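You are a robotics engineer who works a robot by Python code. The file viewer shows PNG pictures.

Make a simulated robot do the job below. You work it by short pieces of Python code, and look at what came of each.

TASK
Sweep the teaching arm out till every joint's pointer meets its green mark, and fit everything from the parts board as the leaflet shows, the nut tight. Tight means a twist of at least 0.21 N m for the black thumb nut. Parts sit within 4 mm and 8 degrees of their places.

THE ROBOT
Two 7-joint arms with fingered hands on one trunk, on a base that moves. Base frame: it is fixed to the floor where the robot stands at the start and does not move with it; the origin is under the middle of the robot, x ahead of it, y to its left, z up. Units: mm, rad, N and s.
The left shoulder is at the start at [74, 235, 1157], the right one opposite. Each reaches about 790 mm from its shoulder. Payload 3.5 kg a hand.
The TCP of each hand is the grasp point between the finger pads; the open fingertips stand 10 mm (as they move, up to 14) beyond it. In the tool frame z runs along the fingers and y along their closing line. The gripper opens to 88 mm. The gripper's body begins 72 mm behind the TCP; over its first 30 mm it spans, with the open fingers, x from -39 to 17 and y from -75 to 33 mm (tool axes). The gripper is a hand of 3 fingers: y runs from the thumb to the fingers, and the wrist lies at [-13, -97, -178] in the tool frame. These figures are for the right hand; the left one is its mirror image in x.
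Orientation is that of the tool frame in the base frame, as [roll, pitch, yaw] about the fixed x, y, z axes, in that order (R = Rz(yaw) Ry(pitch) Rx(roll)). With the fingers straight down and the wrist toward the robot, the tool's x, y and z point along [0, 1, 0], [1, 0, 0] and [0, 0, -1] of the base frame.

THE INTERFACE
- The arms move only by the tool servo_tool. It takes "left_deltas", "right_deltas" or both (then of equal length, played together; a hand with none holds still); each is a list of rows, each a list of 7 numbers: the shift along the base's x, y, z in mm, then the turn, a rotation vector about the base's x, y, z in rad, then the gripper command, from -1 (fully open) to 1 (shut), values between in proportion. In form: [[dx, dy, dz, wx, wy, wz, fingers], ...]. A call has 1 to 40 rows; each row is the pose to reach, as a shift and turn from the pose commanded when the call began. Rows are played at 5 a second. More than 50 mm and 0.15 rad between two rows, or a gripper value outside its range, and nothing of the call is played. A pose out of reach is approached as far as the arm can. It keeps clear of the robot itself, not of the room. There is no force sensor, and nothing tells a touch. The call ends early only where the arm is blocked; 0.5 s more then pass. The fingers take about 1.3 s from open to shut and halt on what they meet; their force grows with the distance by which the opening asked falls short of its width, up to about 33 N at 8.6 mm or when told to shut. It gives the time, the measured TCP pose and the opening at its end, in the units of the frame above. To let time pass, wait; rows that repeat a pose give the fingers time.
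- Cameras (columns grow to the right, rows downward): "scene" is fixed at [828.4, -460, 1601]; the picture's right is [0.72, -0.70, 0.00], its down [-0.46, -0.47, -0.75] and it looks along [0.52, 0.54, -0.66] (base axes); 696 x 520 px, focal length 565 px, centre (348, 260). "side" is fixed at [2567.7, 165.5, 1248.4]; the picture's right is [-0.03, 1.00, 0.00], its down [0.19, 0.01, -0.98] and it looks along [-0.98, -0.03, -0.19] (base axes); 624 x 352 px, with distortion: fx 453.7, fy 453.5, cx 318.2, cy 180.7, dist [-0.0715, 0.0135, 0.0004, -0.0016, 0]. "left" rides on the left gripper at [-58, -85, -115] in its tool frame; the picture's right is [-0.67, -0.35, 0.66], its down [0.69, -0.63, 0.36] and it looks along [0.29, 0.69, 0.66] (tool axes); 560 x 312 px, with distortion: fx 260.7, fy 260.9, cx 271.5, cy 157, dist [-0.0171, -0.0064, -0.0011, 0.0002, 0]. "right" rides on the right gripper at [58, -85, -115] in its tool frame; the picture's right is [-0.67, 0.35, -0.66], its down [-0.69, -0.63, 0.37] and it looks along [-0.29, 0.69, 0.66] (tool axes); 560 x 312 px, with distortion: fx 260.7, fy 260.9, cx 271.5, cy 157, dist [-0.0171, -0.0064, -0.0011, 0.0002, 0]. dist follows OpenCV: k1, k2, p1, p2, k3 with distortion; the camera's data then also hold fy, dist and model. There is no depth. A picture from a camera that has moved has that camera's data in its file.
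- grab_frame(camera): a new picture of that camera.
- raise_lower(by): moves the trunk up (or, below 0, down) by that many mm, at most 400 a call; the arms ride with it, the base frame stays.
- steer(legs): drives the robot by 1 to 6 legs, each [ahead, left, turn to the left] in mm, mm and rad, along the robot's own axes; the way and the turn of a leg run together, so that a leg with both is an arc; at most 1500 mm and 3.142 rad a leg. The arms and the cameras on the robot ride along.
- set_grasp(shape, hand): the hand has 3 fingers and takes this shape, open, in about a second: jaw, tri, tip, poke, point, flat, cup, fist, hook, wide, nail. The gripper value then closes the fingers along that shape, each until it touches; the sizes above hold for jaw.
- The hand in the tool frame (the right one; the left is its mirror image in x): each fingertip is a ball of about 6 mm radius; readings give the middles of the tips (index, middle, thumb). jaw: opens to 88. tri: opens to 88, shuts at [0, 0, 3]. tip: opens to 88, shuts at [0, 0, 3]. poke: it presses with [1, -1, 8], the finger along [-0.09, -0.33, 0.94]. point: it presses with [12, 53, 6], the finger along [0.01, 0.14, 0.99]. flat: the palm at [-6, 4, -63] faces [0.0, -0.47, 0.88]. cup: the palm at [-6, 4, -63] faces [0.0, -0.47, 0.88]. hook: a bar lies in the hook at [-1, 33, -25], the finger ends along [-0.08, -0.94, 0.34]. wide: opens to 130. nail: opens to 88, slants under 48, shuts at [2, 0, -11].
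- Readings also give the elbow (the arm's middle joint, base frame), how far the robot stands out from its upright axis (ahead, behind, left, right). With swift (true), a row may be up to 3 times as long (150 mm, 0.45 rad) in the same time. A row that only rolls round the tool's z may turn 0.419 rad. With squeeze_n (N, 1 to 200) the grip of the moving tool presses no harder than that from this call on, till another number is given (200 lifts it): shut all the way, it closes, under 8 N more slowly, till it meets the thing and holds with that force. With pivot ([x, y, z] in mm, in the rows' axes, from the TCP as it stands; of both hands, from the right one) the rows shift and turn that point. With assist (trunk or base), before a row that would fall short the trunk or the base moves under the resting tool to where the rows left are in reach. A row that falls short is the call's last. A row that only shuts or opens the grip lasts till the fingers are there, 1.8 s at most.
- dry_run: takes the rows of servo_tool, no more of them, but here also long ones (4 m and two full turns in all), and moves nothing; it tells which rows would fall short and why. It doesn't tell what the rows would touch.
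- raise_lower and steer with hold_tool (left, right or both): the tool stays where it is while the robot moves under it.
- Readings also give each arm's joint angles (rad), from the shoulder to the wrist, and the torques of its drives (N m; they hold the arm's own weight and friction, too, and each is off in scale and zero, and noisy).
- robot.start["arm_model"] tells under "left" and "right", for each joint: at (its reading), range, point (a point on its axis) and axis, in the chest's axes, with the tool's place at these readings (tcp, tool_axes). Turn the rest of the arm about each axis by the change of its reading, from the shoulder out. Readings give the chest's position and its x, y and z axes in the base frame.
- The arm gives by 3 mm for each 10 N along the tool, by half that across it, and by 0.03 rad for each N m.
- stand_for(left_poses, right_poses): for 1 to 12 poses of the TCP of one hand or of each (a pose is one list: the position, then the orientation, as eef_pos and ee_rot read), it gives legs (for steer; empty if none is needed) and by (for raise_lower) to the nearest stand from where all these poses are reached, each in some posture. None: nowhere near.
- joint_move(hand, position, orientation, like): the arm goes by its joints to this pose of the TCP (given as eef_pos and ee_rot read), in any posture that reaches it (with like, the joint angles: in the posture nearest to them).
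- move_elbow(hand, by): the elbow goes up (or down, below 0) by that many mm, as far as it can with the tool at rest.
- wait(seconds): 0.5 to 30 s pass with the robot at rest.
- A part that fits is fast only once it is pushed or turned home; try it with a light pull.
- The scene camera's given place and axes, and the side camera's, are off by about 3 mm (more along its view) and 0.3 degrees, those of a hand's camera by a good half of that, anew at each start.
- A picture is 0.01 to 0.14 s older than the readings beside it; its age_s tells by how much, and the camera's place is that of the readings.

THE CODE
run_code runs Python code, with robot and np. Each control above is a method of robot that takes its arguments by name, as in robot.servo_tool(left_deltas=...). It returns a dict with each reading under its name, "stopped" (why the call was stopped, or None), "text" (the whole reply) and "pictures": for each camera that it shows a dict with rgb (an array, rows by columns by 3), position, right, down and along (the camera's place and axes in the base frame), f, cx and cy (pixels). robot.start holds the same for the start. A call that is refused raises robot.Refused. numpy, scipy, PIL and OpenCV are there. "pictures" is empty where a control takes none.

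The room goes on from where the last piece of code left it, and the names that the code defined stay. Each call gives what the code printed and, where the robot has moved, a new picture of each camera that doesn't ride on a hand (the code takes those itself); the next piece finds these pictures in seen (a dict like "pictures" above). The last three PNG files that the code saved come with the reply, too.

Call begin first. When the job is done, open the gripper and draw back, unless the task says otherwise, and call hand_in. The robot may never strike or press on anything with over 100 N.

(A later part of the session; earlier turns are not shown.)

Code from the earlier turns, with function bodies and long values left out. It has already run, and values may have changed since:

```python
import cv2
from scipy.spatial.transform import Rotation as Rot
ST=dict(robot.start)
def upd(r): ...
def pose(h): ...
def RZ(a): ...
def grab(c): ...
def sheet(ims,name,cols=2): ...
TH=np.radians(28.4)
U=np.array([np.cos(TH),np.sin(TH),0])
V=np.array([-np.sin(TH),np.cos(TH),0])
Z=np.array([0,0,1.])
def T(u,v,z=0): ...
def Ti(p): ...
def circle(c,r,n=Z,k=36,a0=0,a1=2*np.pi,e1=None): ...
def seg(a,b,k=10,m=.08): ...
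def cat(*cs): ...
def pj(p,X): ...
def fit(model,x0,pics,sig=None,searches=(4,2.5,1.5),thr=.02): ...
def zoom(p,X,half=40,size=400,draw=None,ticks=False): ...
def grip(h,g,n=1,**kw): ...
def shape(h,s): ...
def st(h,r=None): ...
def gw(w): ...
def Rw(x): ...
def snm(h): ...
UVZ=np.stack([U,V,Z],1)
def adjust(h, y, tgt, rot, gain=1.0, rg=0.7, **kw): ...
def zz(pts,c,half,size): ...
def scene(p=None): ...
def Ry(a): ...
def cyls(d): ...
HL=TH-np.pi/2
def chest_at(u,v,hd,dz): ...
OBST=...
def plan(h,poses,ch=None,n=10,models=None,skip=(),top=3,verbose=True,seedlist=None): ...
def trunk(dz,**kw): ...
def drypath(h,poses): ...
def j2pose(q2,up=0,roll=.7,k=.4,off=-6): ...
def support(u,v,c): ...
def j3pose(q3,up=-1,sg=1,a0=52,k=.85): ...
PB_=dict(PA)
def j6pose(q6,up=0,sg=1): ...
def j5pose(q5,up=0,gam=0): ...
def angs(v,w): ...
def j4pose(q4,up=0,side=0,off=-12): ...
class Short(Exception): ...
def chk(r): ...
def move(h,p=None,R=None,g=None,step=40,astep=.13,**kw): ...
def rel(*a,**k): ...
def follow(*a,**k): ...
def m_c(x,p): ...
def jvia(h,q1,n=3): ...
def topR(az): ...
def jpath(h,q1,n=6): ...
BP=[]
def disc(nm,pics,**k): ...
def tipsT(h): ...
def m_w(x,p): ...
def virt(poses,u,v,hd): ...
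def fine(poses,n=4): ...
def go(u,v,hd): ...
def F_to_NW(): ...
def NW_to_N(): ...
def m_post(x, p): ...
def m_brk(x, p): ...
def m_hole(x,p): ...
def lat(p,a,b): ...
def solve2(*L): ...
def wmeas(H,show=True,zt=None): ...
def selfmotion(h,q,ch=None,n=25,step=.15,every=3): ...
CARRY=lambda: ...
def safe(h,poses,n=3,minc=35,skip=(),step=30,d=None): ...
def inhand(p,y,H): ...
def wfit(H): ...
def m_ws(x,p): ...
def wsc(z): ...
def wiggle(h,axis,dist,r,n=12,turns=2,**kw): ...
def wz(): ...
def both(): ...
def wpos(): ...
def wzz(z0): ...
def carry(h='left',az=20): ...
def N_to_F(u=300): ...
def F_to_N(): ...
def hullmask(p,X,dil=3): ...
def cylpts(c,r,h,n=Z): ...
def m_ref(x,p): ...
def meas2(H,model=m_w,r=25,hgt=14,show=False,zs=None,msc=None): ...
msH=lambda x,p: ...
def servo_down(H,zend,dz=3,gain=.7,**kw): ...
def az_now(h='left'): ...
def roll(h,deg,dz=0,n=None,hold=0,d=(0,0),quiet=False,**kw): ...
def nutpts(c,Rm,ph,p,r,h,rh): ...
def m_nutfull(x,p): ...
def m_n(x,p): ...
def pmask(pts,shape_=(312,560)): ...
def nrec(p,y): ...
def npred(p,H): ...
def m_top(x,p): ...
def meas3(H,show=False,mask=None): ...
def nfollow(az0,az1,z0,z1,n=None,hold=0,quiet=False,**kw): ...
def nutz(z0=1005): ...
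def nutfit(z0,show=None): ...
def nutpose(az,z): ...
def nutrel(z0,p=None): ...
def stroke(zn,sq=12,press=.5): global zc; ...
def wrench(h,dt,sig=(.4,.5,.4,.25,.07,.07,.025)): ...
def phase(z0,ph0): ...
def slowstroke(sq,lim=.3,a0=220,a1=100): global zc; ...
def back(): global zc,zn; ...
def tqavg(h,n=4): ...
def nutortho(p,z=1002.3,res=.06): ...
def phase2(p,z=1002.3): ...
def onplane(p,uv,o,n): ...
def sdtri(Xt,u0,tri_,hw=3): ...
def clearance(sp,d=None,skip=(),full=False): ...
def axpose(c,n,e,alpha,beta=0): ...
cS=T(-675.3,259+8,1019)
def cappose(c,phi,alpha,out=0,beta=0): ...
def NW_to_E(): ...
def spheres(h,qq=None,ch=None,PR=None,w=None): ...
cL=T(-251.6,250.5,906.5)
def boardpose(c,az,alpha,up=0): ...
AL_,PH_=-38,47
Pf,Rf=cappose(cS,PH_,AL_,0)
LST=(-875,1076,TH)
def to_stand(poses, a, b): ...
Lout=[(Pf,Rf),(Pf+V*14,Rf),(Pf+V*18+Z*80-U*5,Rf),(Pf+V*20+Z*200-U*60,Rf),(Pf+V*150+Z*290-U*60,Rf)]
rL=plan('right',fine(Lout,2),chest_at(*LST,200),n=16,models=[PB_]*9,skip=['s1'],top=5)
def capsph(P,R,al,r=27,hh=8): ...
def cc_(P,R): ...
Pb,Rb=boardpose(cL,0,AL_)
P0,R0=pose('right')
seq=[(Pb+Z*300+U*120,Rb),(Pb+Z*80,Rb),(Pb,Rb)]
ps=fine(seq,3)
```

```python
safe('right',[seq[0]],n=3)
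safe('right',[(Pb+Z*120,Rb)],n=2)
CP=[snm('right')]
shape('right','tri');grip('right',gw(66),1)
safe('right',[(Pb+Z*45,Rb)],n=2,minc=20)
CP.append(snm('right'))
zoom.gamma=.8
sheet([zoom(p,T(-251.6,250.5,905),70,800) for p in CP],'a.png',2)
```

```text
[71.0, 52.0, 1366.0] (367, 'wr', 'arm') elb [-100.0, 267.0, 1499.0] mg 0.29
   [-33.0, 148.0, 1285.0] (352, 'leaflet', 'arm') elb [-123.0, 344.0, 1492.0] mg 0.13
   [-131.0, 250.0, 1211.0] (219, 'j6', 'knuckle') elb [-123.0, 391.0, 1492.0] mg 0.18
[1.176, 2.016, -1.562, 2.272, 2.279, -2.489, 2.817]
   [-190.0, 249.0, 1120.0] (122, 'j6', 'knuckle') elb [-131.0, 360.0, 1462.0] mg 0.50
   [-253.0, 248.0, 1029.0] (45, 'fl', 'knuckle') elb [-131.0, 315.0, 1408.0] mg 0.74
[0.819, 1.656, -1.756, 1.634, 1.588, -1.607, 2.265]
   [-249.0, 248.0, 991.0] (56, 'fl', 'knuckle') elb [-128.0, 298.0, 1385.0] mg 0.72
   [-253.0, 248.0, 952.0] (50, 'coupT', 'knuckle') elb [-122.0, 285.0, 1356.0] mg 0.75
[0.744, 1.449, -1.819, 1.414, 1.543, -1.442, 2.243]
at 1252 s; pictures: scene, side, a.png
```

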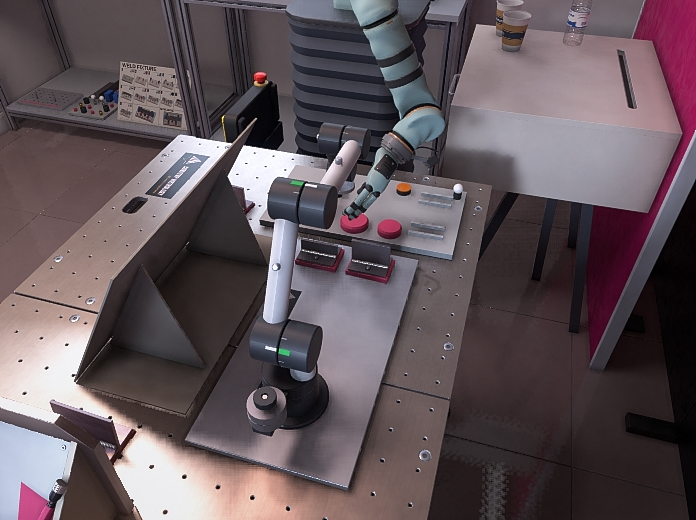

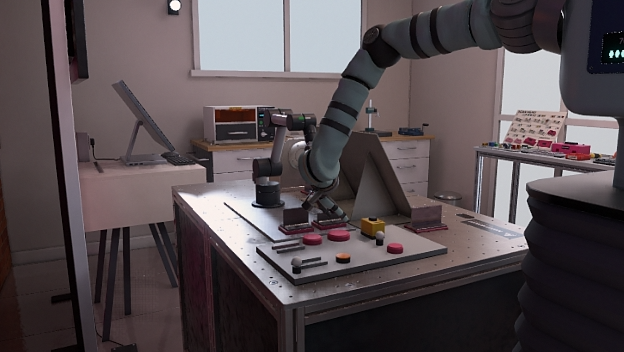

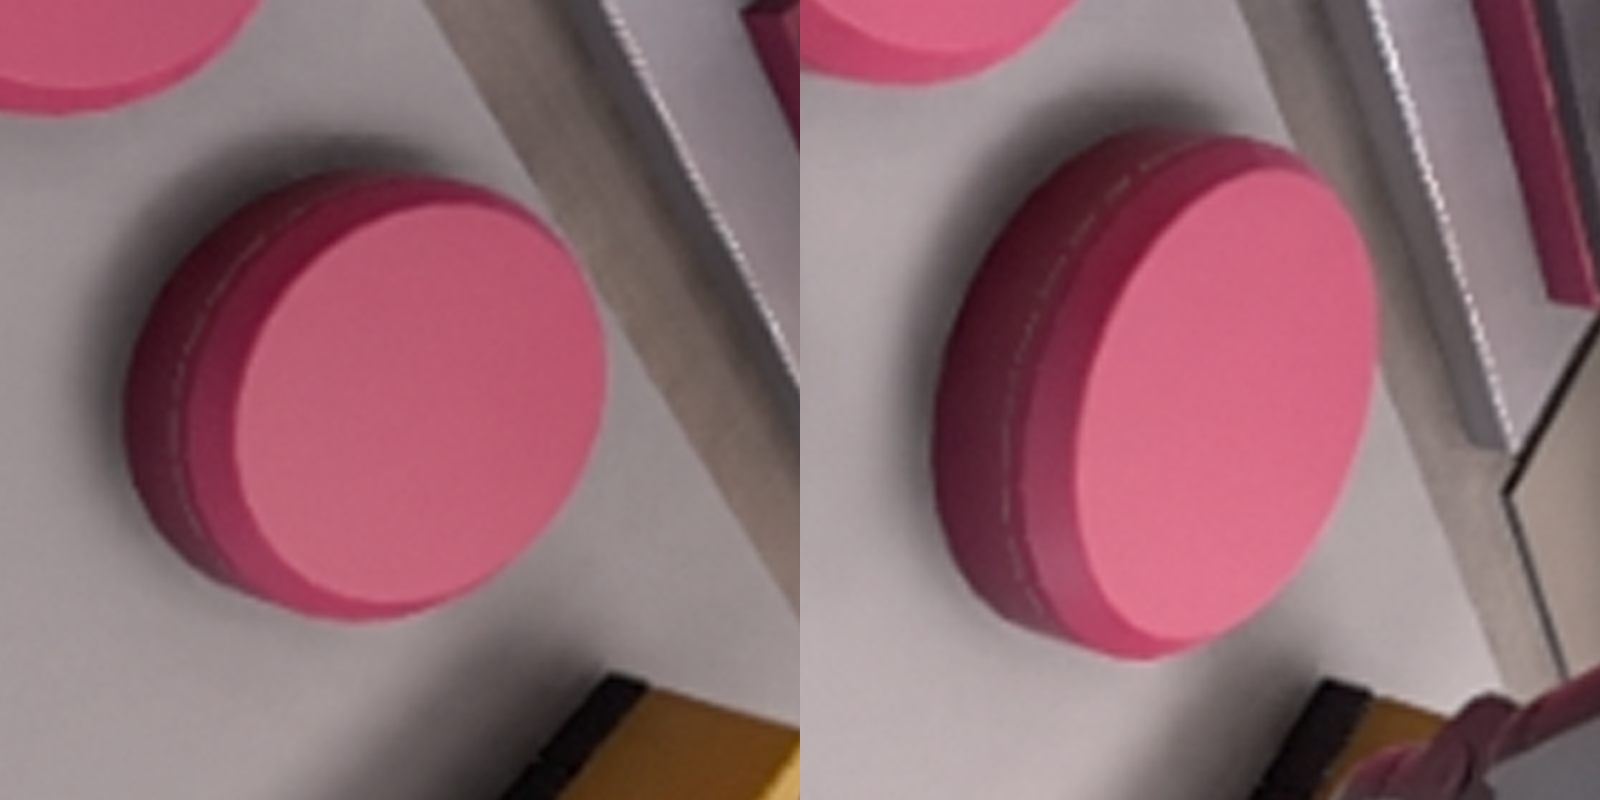

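```python
def cappts(c,n,r1,h1,r2,h2,p,k=1):
    # c = centre of the underside, n = outward axis
    w=p['position']-c;hc=w@n;w=w-n*hc;d=np.linalg.norm(w);w/=d;al=np.arccos(min(r1/d,.999));out=[]
    if hc>h2: out.append(circle(c+n*h2,r2,n,40,e1=w))
    else: out.append(circle(c+n*h2,r2,n,20,-al+.1,al,w))
    if hc>0: out.append(circle(c,r1,n,24,-al+.1,al,w))
    else: out.append(circle(c,r1,n,48,e1=w))
    out.append(circle(c+n*h1,r1,n,24,-al-(.1 if hc>h1 else -.1),al+(.15 if hc>h1 else 0),w))
    e2=np.cross(n,w)
    for s in(1,-1): o=r1*(np.cos(al)*w+s*np.sin(al)*e2);out.append(seg(c+o,c+o+n*h1,4,.15))
    return cat(*out)
def m_capfull(x,p): return cappts(T(*x[:3]),Z,*x[3:7],p)
xc=fit(m_capfull,[-251.6,250.5,895.5,27.5,10,25,15.5],CP+[BP[0]],sig=[3,3,2,2,3,2,3],searches=(5,3,2,1.5));print(xc.round(2),fit.info)
for p in CP:
    x=fit(m_capfull,xc,[p],sig=[3,3,.05,2,3,2,3],searches=(3,2,1.5));print(x.round(2),fit.info)
xM=fit(m_capfull,[-252.5,177.3,895.5,24.5,10,22,15.5],[CP[0],BP[1]],sig=[3,3,.05,2,3,2,3],searches=(5,3,2,1.5));print('M',xM.round(2),fit.info)
sheet([zoom(CP[0],T(-251.6,220,905),90,800,np.r_[m_capfull(xc,CP[0])[0],m_capfull(xM,CP[0])[0]]),zoom(CP[1],T(-251.6,250.5,905),70,800,m_capfull(x,CP[1])[0])],'a.png',2)
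```

```text
[-253.4  251.5  894.7   29.1   11.8   26.2   15.3] n=282 med=0.34
[-253.4  251.8  894.7   29.2   12.    26.1   15.2] n=95 med=0.12
[-253.5  251.6  894.7   29.3   11.8   26.3   15.2] n=96 med=0.16
M [-250.8  175.9  895.5   23.7    0.3   22.4   18.3] n=131 med=0.35
at 1252 s; pictures: a.png
```

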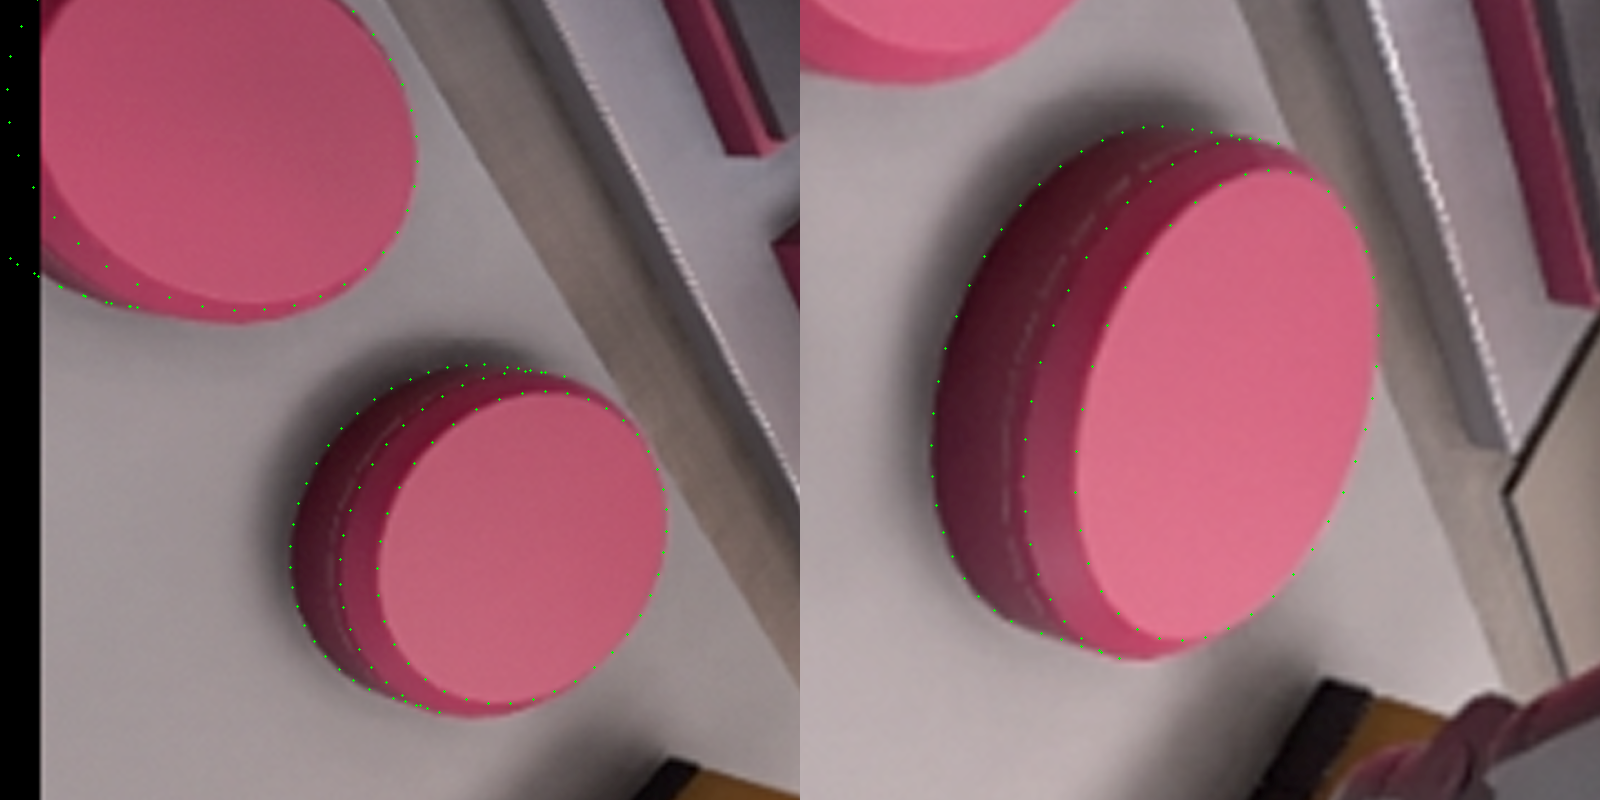

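```python
CAPL=(29.2,11.9,26.2,15.2)
def m_cap(x,p,dims=None): return cappts(T(*x[:3]),Rw([0,0,0,x[3],x[4],0])@Z,*(dims or CAPD),p)
CAPD=CAPL
grip('right',gw(70),1)
Pb,Rb=boardpose(T(x[0],x[1],906.3),0,AL_)
move('right',Pb+Z*14,Rb,step=12)
p=snm('right');y=fit(m_cap,[x[0],x[1],894.7,0,0],[p],sig=[3,3,1,.1,.1]);print(y.round(2),fit.info,tipsT('right').tolist())
tp=tipsT('right');mid=(tp[:2].mean(0)+tp[2])/2
tq0=np.array(ST['right_joint torques'])
rel('right',(y[0]-mid[0],y[1]-mid[1],y[2]+7.3-tp[:,2].min()),step=5);print(tipsT('right').tolist(),(np.array(ST['right_joint torques'])-tq0).round(1))
grip('right',1,1,squeeze_n=10);st('right');print(tipsT('right').tolist())
p0=snm('right');y0=fit(m_cap,y,[p0],sig=[3,3,3,3,3]);print(y0.round(2),fit.info)
rel('right',(0,0,20),step=6)
p1=snm('right');y1=fit(m_cap,y0+[0,0,20,0,0],[p1],sig=[3,3,3,3,3]);print(y1.round(2),fit.info,ST['right_fingertips'])
sheet([zoom(p0,T(*y0[:3]),85,800,m_cap(y0,p0)[0]),zoom(p1,T(*y1[:3]),85,800,m_cap(y1,p1)[0])],'a.png',2)
```

```text
t=1253.8 stopped=None | right [1468.9, 180.1, 923.1] [-3.136, 0.663, -1.075] w=70.7
[-253.   252.7  894.8    0.     0. ] n=89 med=0.18 [[-295.1, 246.8, 916.9], [-295.0, 259.2, 925.0], [-211.8, 252.9, 921.7]]
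right T [-254.1  249.7  908.8] rpy [-3.136, 0.663, -1.075] w 70.7 stop None
[[-294.5, 246.2, 902.6], [-294.4, 258.5, 910.7], [-211.2, 252.2, 907.4]] [ 0.8  0.6 -0.4 -0.   0.  -0.1 -0. ]
right T [-254.5  249.7  908.8] rpy [-3.138, 0.663, -1.076] w 53.1 stop None
[[-286.5, 245.9, 902.0], [-283.6, 258.2, 911.6], [-220.6, 251.2, 906.8]]
[-254.2  251.7  894.8    0.2   -0.3] n=44 med=0.10
right T [-254.7  250.7  928.3] rpy [-3.138, 0.66, -1.075] w 46.3 stop None
Traceback (most recent call last):
  File "code191", line 15, in <module>
    p1=snm('right');y1=fit(m_cap,y0+[0,0,20,0,0],[p1],sig=[3,3,3,3,3]);print(y1.round(2),fit.info,ST['right_fingertips'])
                       ~~~^^^^^^^^^^^^^^^^^^^^^^^^^^^^^^^^^^^^^^^^^^^^
  File "code27", line 34, in fit
    s=least_squares(res,x,loss='cauchy',f_scale=.6,x_scale=np.minimum(sig,1));x=s.x
  File "code27", line 33, in res
    def res(y): return np.concatenate([(((pj(p,model(y,p)[0])-e)*n).sum(1))[ok] for p,(e,n,ok) in zip(pics,E)]+[.5*(y-x0)/sig])
                                          ~~~~~~~~~~~~~~~~~~~^~
ValueError: operands could not be broadcast together with shapes (100,2) (96,2)
at 1257 s; pictures: scene, side
```

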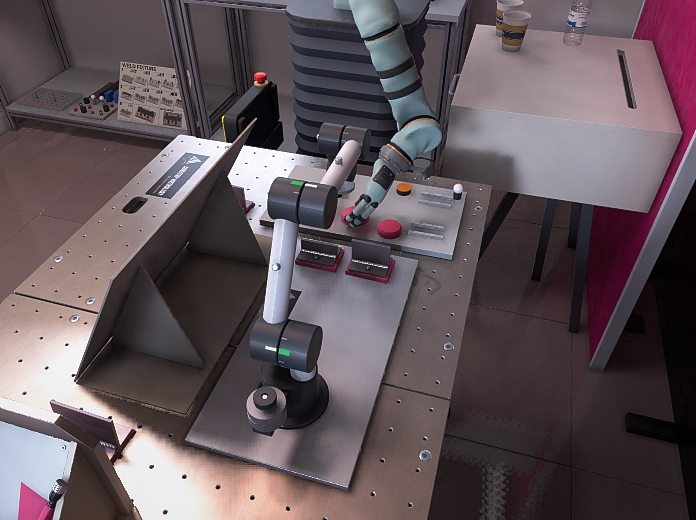

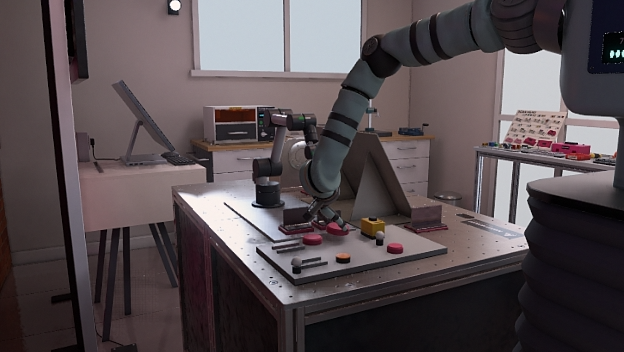

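```python
print(ST['right_fingertips'],tipsT('right').tolist())
s=scene();sd=grab('side')
sheet([zoom(p0,T(*y0[:3]),85,640),zoom(p1,T(*y0[:2],y0[2]+20),85,640),zoom(s,T(*y0[:2],925),40,640),zoom(sd,T(*y0[:2],925),30,640)],'a.png',2)
```

```text
[[7.2, 28.9, 3.0], [-7.9, 26.1, 3.2], [0.1, -32.0, 3.7]] [[-283.6, 246.9, 921.4], [-280.8, 259.0, 930.5], [-222.7, 252.8, 925.4]]
at 1257 s; pictures: a.png
```

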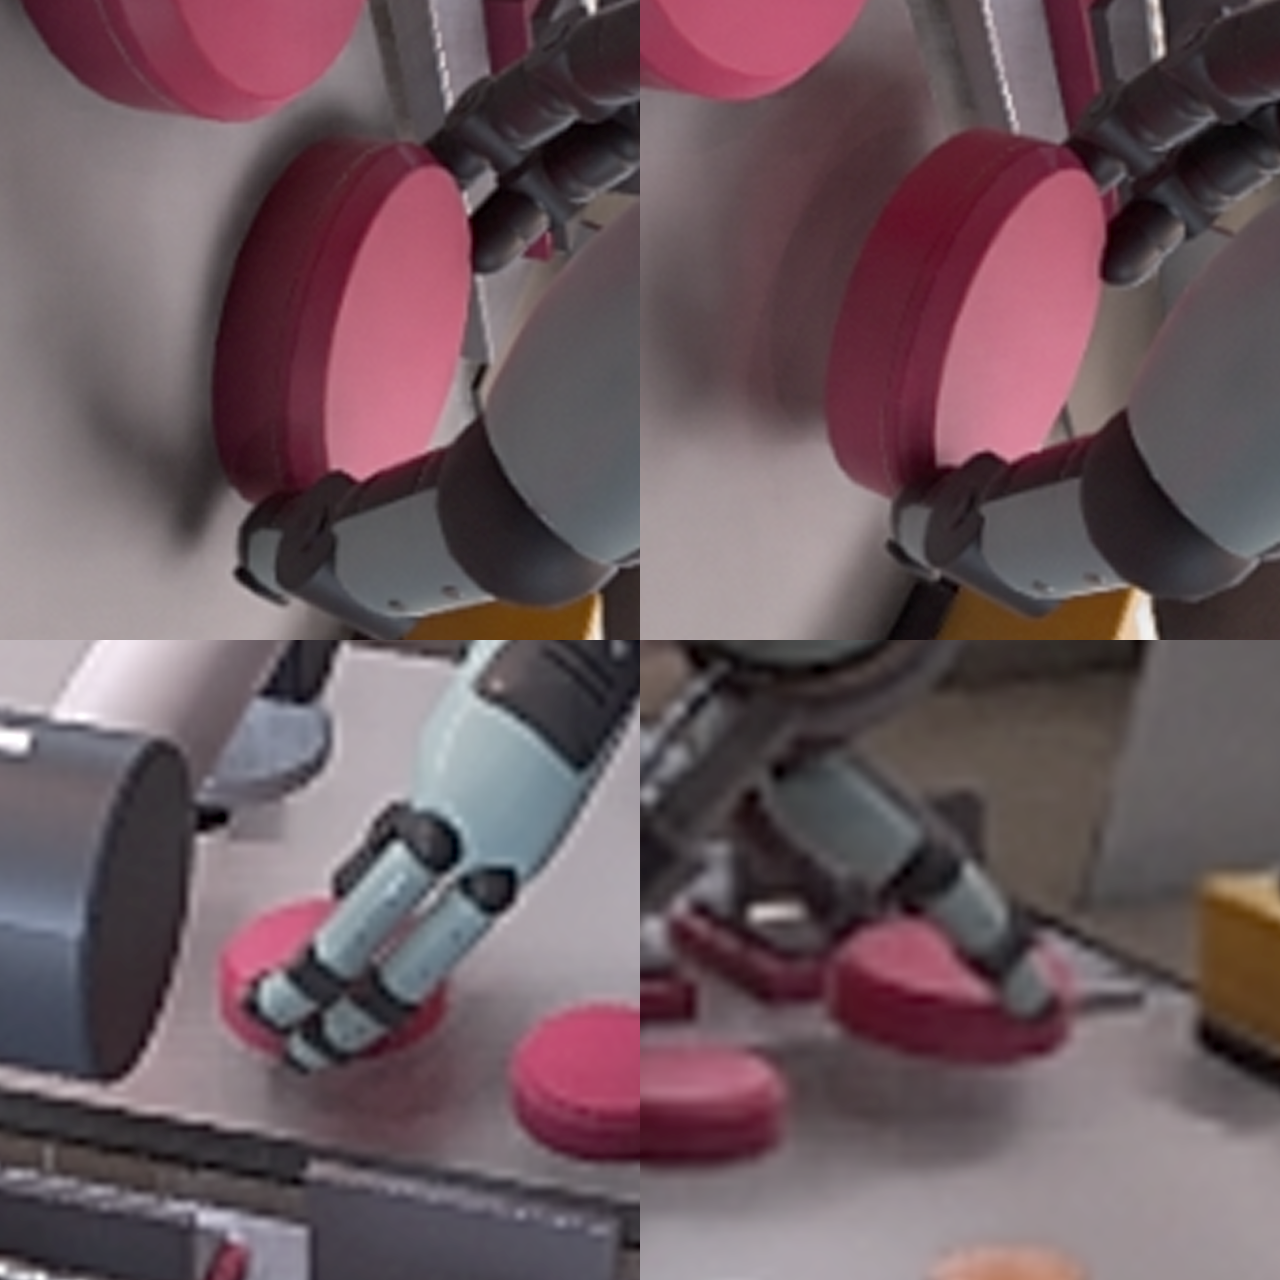

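```python
def cappts(c,n,r1,h1,r2,h2,p,k=1):
    w=p['position']-c;hc=w@n;w=w-n*hc;d=np.linalg.norm(w);w/=d;al=np.arccos(min(r1/d,.999));out=[]
    out.append(circle(c+n*h2,r2,n,40,e1=w) if hc>h2 else circle(c+n*h2,r2,n,40,-al+.1,al,w))
    out.append(circle(c,r1,n,30,-al+.1,al,w) if hc>0 else circle(c,r1,n,30,e1=w))
    out.append(circle(c+n*h1,r1,n,16,-al-(.1 if hc>h1 else -.1),al+(.15 if hc>h1 else 0),w))
    e2=np.cross(n,w)
    for s in(1,-1): o=r1*(np.cos(al)*w+s*np.sin(al)*e2);out.append(seg(c+o,c+o+n*h1,4,.15))
    return cat(*out)
CM=pmask(zz([(245,510),(290,465),(350,445),(490,410),(520,320),(640,195),(640,640),(245,640)],pj(p1,T(*y0[:2],y0[2]+20))[0],85,640))
CM=cv2.dilate(np.r_[CM].astype('u1'),np.ones((3,3),'u1'))>0
p1['mask']=CM
y1=fit(m_cap,y0+[0,0,20,-6,0],[p1],sig=[5,5,5,8,8],searches=(7,5,3,2,1.5));print(y1.round(2),fit.info)
upd(robot.wait(seconds=4));p2=snm('right');p2['mask']=CM;y2=fit(m_cap,y1,[p2],sig=[5,5,5,8,8]);print(y2.round(2),fit.info,ST['right_grip_width'],ST['right_fingertips'])
sheet([zoom(p1,T(*y1[:3]),85,800,m_cap(y1,p1)[0]),zoom(p2,T(*y2[:3]),85,800,m_cap(y2,p2)[0])],'a.png',2)
```

```text
[-255.4  250.7  912.2   -3.2    4.2] n=69 med=0.11
[-255.5  249.9  912.2   -6.1    4.4] n=78 med=0.13 44.7 [[6.5, 29.1, 2.8], [-7.5, 26.5, 2.2], [-0.2, -30.9, 2.8]]
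at 1261 s; pictures: scene, side, a.png
```

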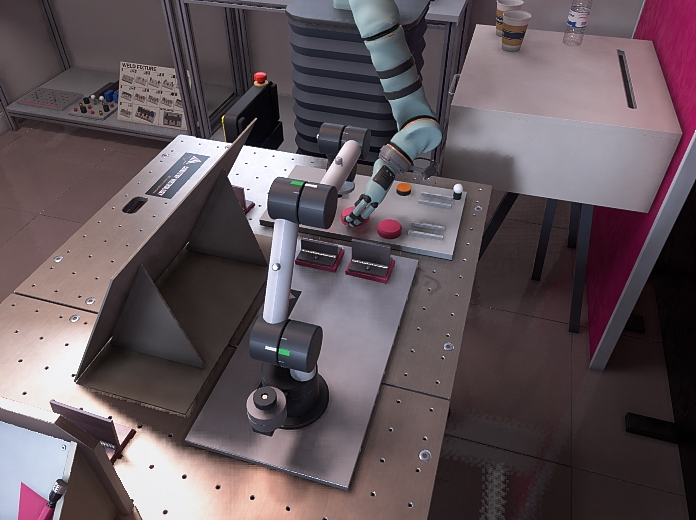

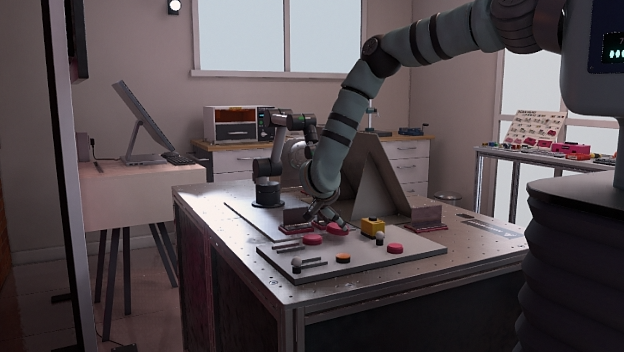

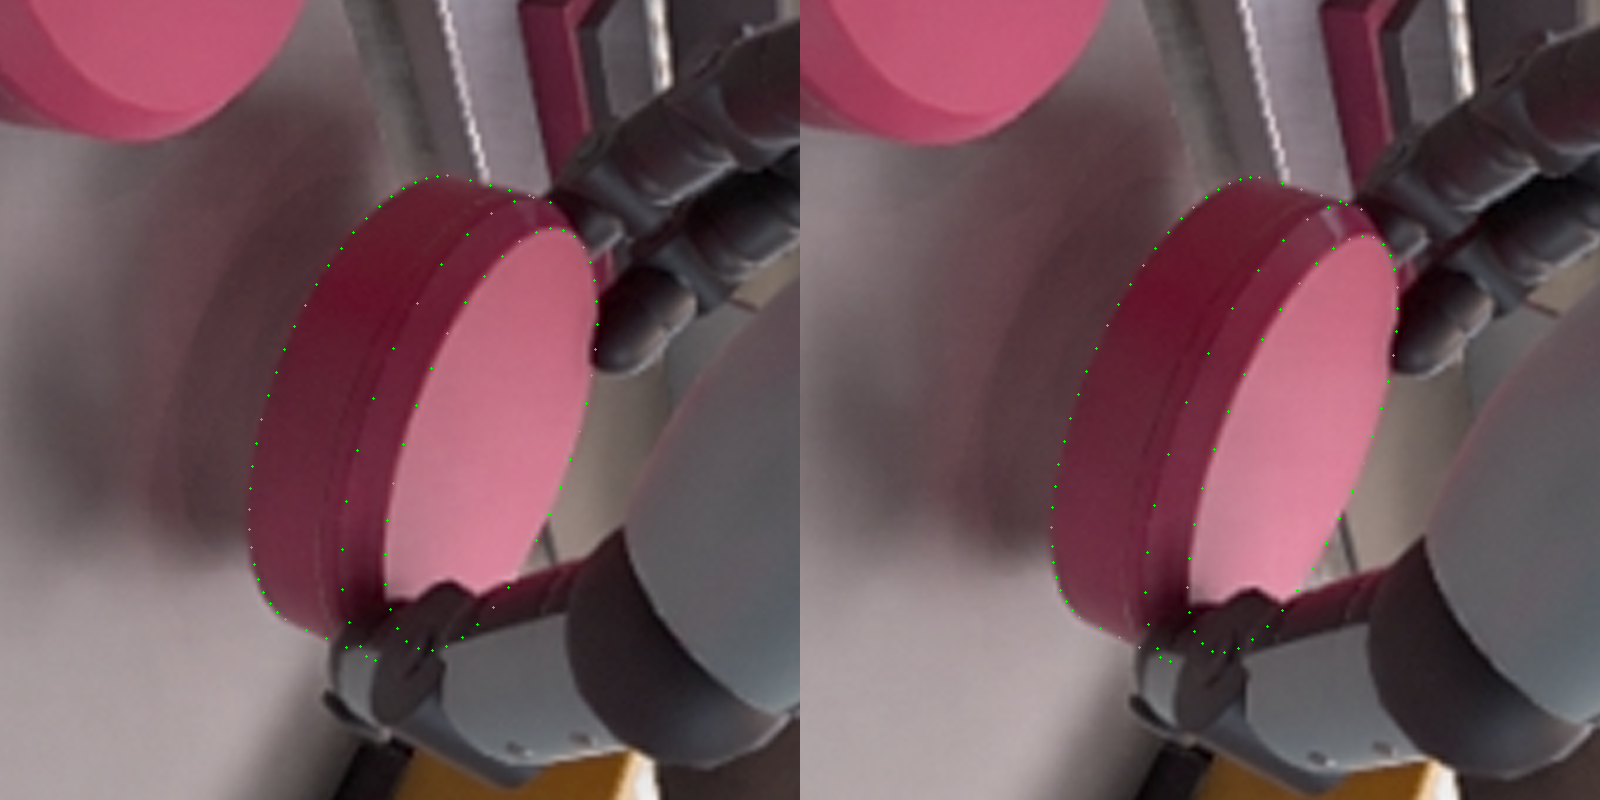

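```python
adjust('right',np.r_[y2,0],[y2[0]+1.5,y2[1]+1,899],[0,0,0],rg=.7,step=6)
p=snm('right');p['mask']=CM;y=fit(m_cap,[y2[0]+1.5,y2[1]+1,899,-2,1.3],[p],sig=[3,3,3,5,5],searches=(5,3,2));print(y.round(2),fit.info,tipsT('right').tolist())
rel('right',(0,0,-(y[2]-895.2)),step=2)
grip('right',gw(70),2)
rel('right',(0,0,35),step=9)
shape('right','tip');print(ST['right_fingertips']);grip('right',gw(68),1);print(ST['right_fingertips'])
Pb,Rb=boardpose(T(y[0],y[1],901.8),0,-42)
move('right',Pb+Z*30,Rb,step=12)
p=snm('right');y=fit(m_cap,[y[0],y[1],894.8,0,0],[p],sig=[3,3,1,.1,.1],searches=(5,3,2));print(y.round(2),fit.info,tipsT('right').tolist())
sheet([zoom(p,T(*y[:2],915),110,800,m_cap(y,p)[0]),zoom(scene(),T(*y[:2],925),45,800)],'a.png',2)
```

```text
right T [-254.2  250.   915.9] rpy [-3.057, 0.743, -1.02] w 44.7 stop None
[-253.1  250.5  899.8   -2.1    1.6] n=72 med=0.17 [[-282.8, 247.2, 907.6], [-280.8, 257.1, 917.7], [-223.2, 252.0, 915.9]]
right T [-253.7  248.8  912.1] rpy [-3.057, 0.743, -1.02] w 44.9 stop None
right T [-254.   249.9  945.1] rpy [-3.055, 0.743, -1.02] w 71.8 stop None
[[1.5, 47.9, 1.6], [-7.8, -3.0, -34.7], [-0.2, -50.3, 1.6]]
[[0.7, 39.0, 3.9], [-6.6, -3.8, -39.7], [-0.4, -40.3, 2.7]]
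t=1268.8 stopped=None | right [1472.0, 180.6, 935.4] [-3.14, 0.736, -1.068] w=69.3
[-252.6  250.4  895.1    0.     0. ] n=94 med=0.19 [[-292.4, 252.1, 932.5], [-247.8, 227.6, 969.3], [-210.5, 251.4, 933.9]]
at 1269 s; pictures: scene, side, a.png
```

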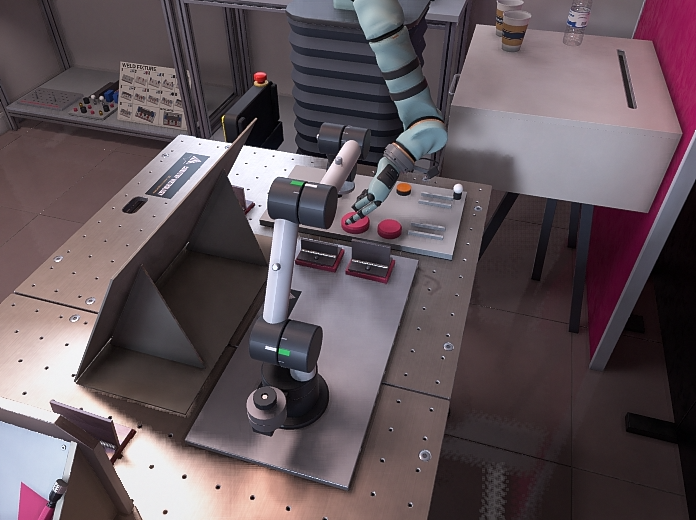

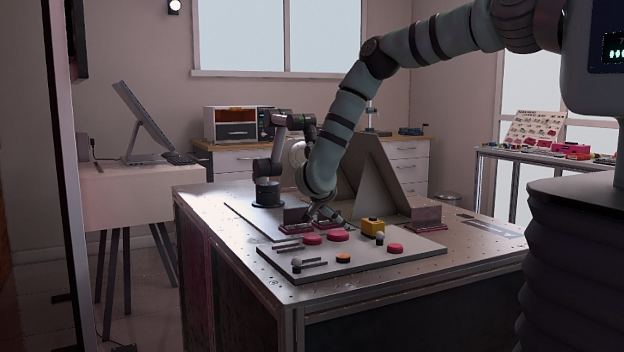

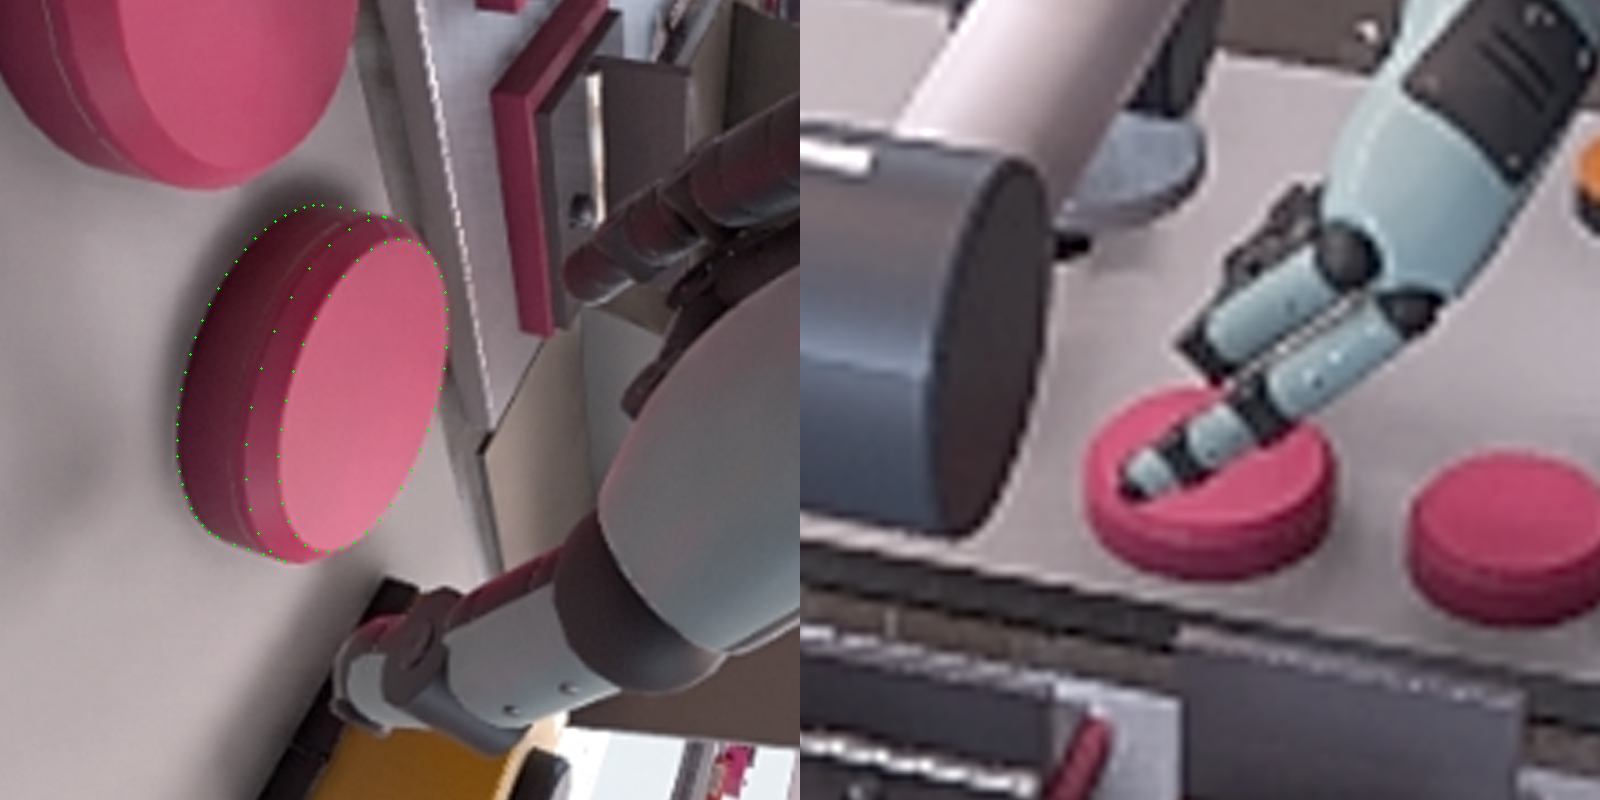

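```python
def tips2(h='right'):
    tp=tipsT(h);return tp[0],tp[2]
P,R=pose('right');ft=np.array(ST['right_fingertips'])
mid=Ti(P+R@np.array([0.3,-.5,3]))
tq0=np.array(ST['right_joint torques'])
rel('right',(y[0]-mid[0],y[1]-mid[1],910-mid[2]),step=8)
p=snm('right');y=fit(m_cap,y,[p],sig=[3,3,1,.1,.1]);P,R=pose('right');mid=Ti(P+R@np.array([0.3,-.5,3]));print(y.round(2),mid.round(2))
rel('right',(y[0]-mid[0],y[1]-mid[1],y[2]+6.6-mid[2]),step=3,hold=1);print(tipsT('right').tolist(),(np.array(ST['right_joint torques'])-tq0).round(1))
grip('right',1,1,squeeze_n=10);st('right');print(tipsT('right').tolist())
p0=snm('right');p0['mask']=CM;y0=fit(m_cap,y,[p0],sig=[3,3,3,3,3]);print(y0.round(2),fit.info)
rel('right',(0,0,12),step=4)
p1=snm('right');p1['mask']=CM;y1=fit(m_cap,y0+[0,0,12,0,0],[p1],sig=[3,3,3,5,5],searches=(5,3,2,1.5));print(y1.round(2),fit.info,ST['right_grip_width'],tipsT('right').tolist())
for k in range(2):
    upd(robot.wait(seconds=5));p2=snm('right');p2['mask']=CM;y2=fit(m_cap,y1,[p2],sig=[5,5,5,8,8],searches=(5,3,2,1.5));print(y2.round(2),fit.info,ST['right_grip_width'])
sheet([zoom(p0,T(*y0[:3]),85,800,m_cap(y0,p0)[0]),zoom(p2,T(*y2[:3]),85,800,m_cap(y2,p2)[0])],'a.png',2)
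```

```text
right T [-252.9  247.   912. ] rpy [-3.137, 0.736, -1.066] w 69.3 stop None
[-252.2  250.1  895.4   -0.     0. ] [-252.4  248.8  909.6]
right T [-252.3  248.3  905.3] rpy [-3.135, 0.737, -1.073] w 69.3 stop None
[[-292.2, 250.7, 902.9], [-248.7, 226.5, 939.2], [-211.1, 250.0, 903.9]] [ 0.5  0.5 -0.6 -0.2 -0.  -0.1  0.1]
right T [-252.5  248.4  905.3] rpy [-3.135, 0.737, -1.073] w 51.5 stop None
[[-283.1, 250.6, 902.8], [-249.8, 224.8, 942.1], [-219.7, 250.3, 903.6]]
[-241.1  237.3  902.6    0.2   -3.5] n=62 med=0.33
right T [-253.   248.6  916.4] rpy [-3.137, 0.734, -1.074] w 51.4 stop None
[-253.7  249.4  908.6    1.1   -1.5] n=66 med=0.19 51.4 [[-284.0, 251.4, 913.4], [-249.3, 220.8, 957.2], [-220.3, 250.5, 914.6]]
[-253.6  249.5  908.2    1.2   -1.6] n=62 med=0.19 51.4
[-254.   249.8  908.1    1.1   -1.5] n=61 med=0.19 51.1
at 1283 s; pictures: scene, side, a.png
```

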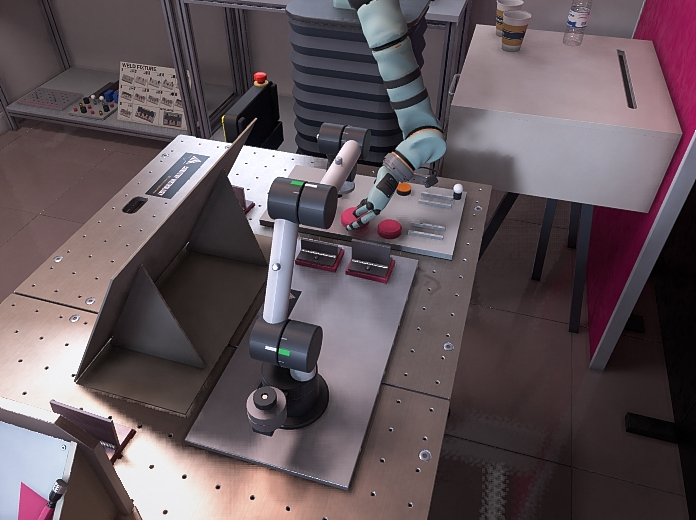

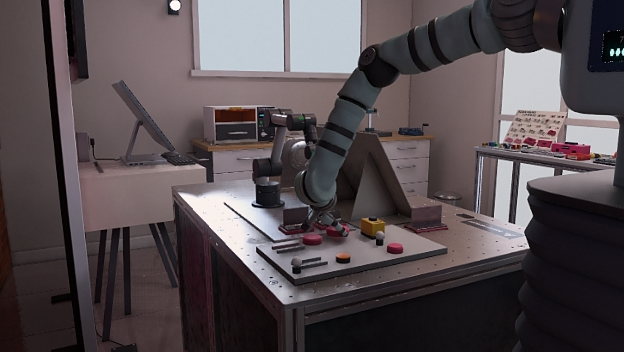

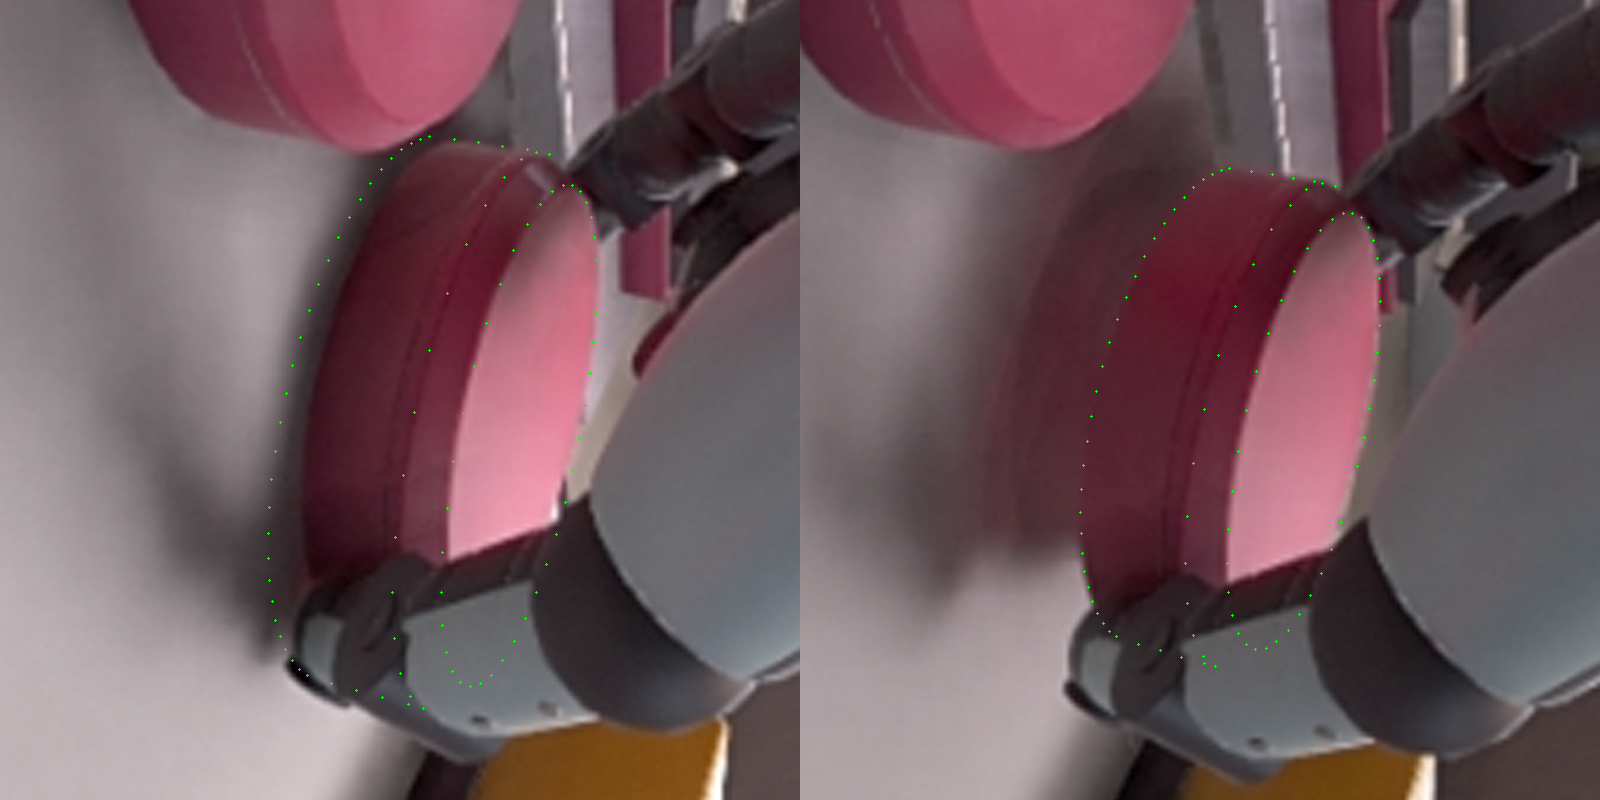

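```python
CM=pmask(zz([(265,640),(290,600),(350,585),(395,562),(430,572),(535,540),(560,470),(620,370),(800,200),(800,800),(265,800)],pj(p2,T(*y2[:3]))[0],85,800))
CM=cv2.dilate(CM.astype('u1'),np.ones((3,3),'u1'))>0
p0['mask']=CM;p2['mask']=CM
y0=fit(m_cap,y,[p0],sig=[1,1,.5,1,1]);print(y0.round(2),fit.info)
def crec(p,y): return (p['R'].T@(T(*y[:3])-p['P']),p['R'].T@(Rw([0,0,0,y[3],y[4],0])@Z))
HC0=crec(p0,y0);y2=fit(m_cap,y2,[p2],sig=[2,2,2,3,3]);HC=crec(p2,y2);print([a.round(3).tolist() for a in HC0],[a.round(3).tolist() for a in HC],fit.info)
print('mid-rim in tool',(HC[0]+HC[1]*6).round(2))
for k in ['capM','capS','lenscap','scanner','mkA','mkB','rails1','rails2']: pass
rel('right',(10,0,40),step=15)
P,R=pose('right');safe('right',[(P+U*70+Z*90,R),(P+U*170+Z*300,R)],n=1)
go(700,410,HL);go(720,1330,HL);go(720,1330,TH);go(-200,1330,TH);go(-875,1330,TH)
trunk(200)
print(ST['right_joint angles'],Ti(pose('right')[0]),Ti(ST['right_elbow']),ST['right_grip_width'])
```

```text
[-241.   237.2  902.7    0.2   -3.5] n=60 med=0.37
[[10.617, -12.113, -5.073], [-0.667, 0.065, -0.742]] [[4.951, 0.707, 7.022], [-0.656, 0.025, -0.754]] n=59 med=0.19
mid-rim in tool [1.  0.8 2.5]
right T [-242.2  247.8  956.8] rpy [-3.136, 0.735, -1.071] w 51.1 stop None
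   [-174.0, 248.0, 1048.0] (125, 'fl', 'knuckle') elb [-128.0, 309.0, 1416.0] mg 0.45
Traceback (most recent call last):
  File "code196", line 11, in <module>
    P,R=pose('right');safe('right',[(P+U*70+Z*90,R),(P+U*170+Z*300,R)],n=1)
                      ~~~~^^^^^^^^^^^^^^^^^^^^^^^^^^^^^^^^^^^^^^^^^^^^^^^^^
  File "code139", line 8, in safe
    move(h,P,R,step=step,quiet=True);c=clr(h,d or PB_,skip)
    ~~~~^^^^^^^^^^^^^^^^^^^^^^^^^^^^
  File "code88", line 10, in move
    if 'every' not in t: raise Short('not moved: '+t)
                         ^^^^^^^^^^^^^^^^^^^^^^^^^^^^
Short: not moved: right hand would fall short: row 7, 8 (row 7: joint 3, 7 at its end (1 is at the shoulder); short by 31.0 mm and 0.0 rad; another posture of the arm reaches the last pose; with assist the robot looks for a place from which the rows are in reach)
at 1286 s; pictures: scene, side
```

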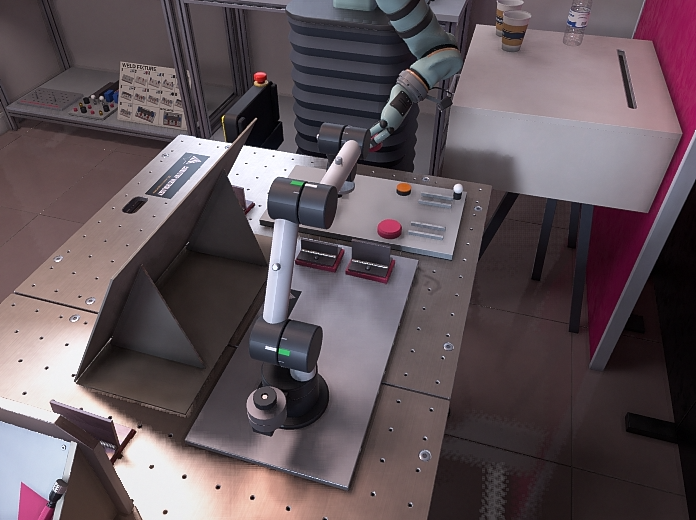

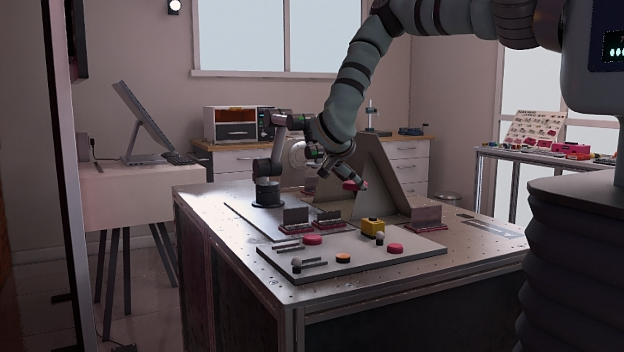

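```python
P,R=pose('right')
safe('right',[(T(-140,230,1200),R),(T(40,60,1330),Rot.from_rotvec(Z*.7).as_matrix()@R)],n=1)
print(ST['right_joint angles'])
go(700,410,HL);go(720,1330,HL);go(720,1330,TH);go(-200,1330,TH);go(-875,1330,TH)
trunk(200)
print(ST['right_joint angles'],Ti(pose('right')[0]),Ti(ST['right_elbow']),ST['right_grip_width'])
```

```text
[-138.0, 231.0, 1199.0] (205, 'j6', 'knuckle') elb [-125.0, 361.0, 1478.0] mg 0.20
   [36.0, 60.0, 1330.0] (438, 'mkB', 'knuckle') elb [-14.0, 214.0, 1589.0] mg 0.35
[2.246, 1.23, -2.178, 2.094, 2.515, -2.45, 2.548]
[2.246, 1.23, -2.178, 2.094, 2.515, -2.45, 2.548]
base [2228.2, 776.4, -1.077] T [696.9 413.8   0. ] None t 1293.1
base [1811.0, 1589.5, -1.073] T [ 716.6 1327.4    0. ] None t 1297.7
base [1811.4, 1596.5, 0.488] T [ 720.3 1333.4    0. ] None t 1302.1
base [1007.0, 1150.7, 0.492] T [-199.3 1323.8    0. ] None t 1307.5
base [403.6, 838.2, 0.5] T [-878.8 1335.9    0. ] None t 1311.8
trunk 201.70000000000005 None
[2.515, 1.031, -2.56, 2.089, 2.354, -1.972, 2.236] [-535.4  970.8 1295.2] [-698.8  975.3 1607.3] 50.2
at 1313 s; pictures: scene, side
```

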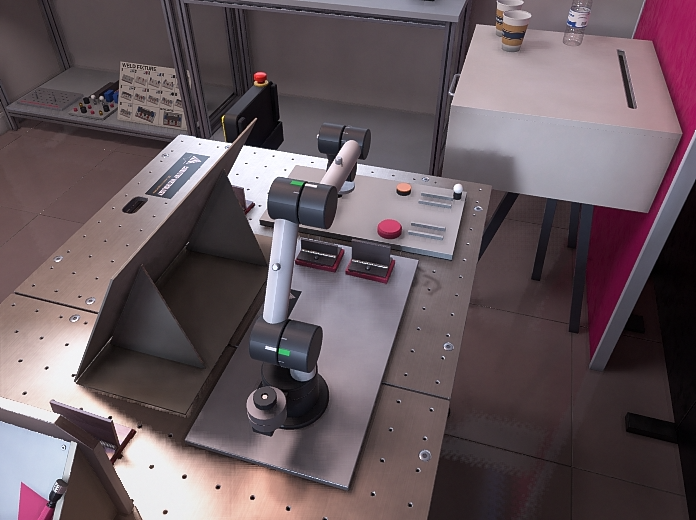

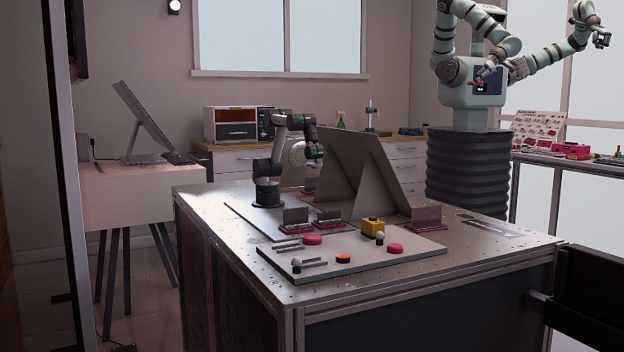

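```python
def cpred(p,H):
    n=p['R']@H[1];return p['P']+p['R']@H[0],n
def capgoal(H,c,n,e):
    a=H[1];b=np.array([0,-1.,0]);b=b-a*(a@b);b/=np.linalg.norm(b);e=e-n*(n@e);e/=np.linalg.norm(e)
    R=np.stack([n,e,np.cross(n,e)],1)@np.stack([a,b,np.cross(a,b)],1).T;return c-R@H[0],R
VK=RZ(np.radians(.4))@V   # joint axes of the teaching arm
def eph(ph): return -U*np.cos(np.radians(ph))+Z*np.sin(np.radians(ph))
SF=T(-675.6,259.1,1019)
def shpose(du,dv,dz,ph,gap=14): return capgoal(HC,SF+U*du+V*(gap+dv)+Z*dz,VK,eph(ph))
def capsph2(P,R,H,r=29,hh=7.5):
    n=R@H[1];c=P+R@H[0]+n*hh;return [(x,hh+1,'cap') for x in circle(c,r-hh,n,14)[0]]
def cc2(P,R,full=False): return clearance([s for s in spheres('right',PR=(P,R),w=56) if s[2]!='tip']+capsph2(P,R,HC),PB_,['s1'],full)
for ph in (44,47,50,53,56): print(ph,[clearance(spheres('right',PR=shpose(0,0,0,ph,g)),PB_,['s1'],True)[:2] for g in (0,14)])
```

```text
44 [[(19, 'ped', 'wrist'), (22, 'deco1', 'wrist')], [(19, 'ped', 'wrist'), (22, 'deco1', 'ring')]]
47 [[(19, 'ped', 'wrist'), (30, 'deco1', 'wrist')], [(19, 'ped', 'wrist'), (26, 'deco1', 'ring')]]
50 [[(20, 'ped', 'wrist'), (33, 'sh', 'knuckle')], [(20, 'ped', 'wrist'), (28, 'leaflet', 'ring')]]
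53 [[(20, 'ped', 'wrist'), (33, 'sh', 'knuckle')], [(20, 'ped', 'wrist'), (26, 'leaflet', 'ring')]]
56 [[(21, 'ped', 'wrist'), (33, 'sh', 'knuckle')], [(21, 'ped', 'wrist'), (23, 'leaflet', 'ring')]]
at 1313 s; pictures: none, as the robot has not moved
```

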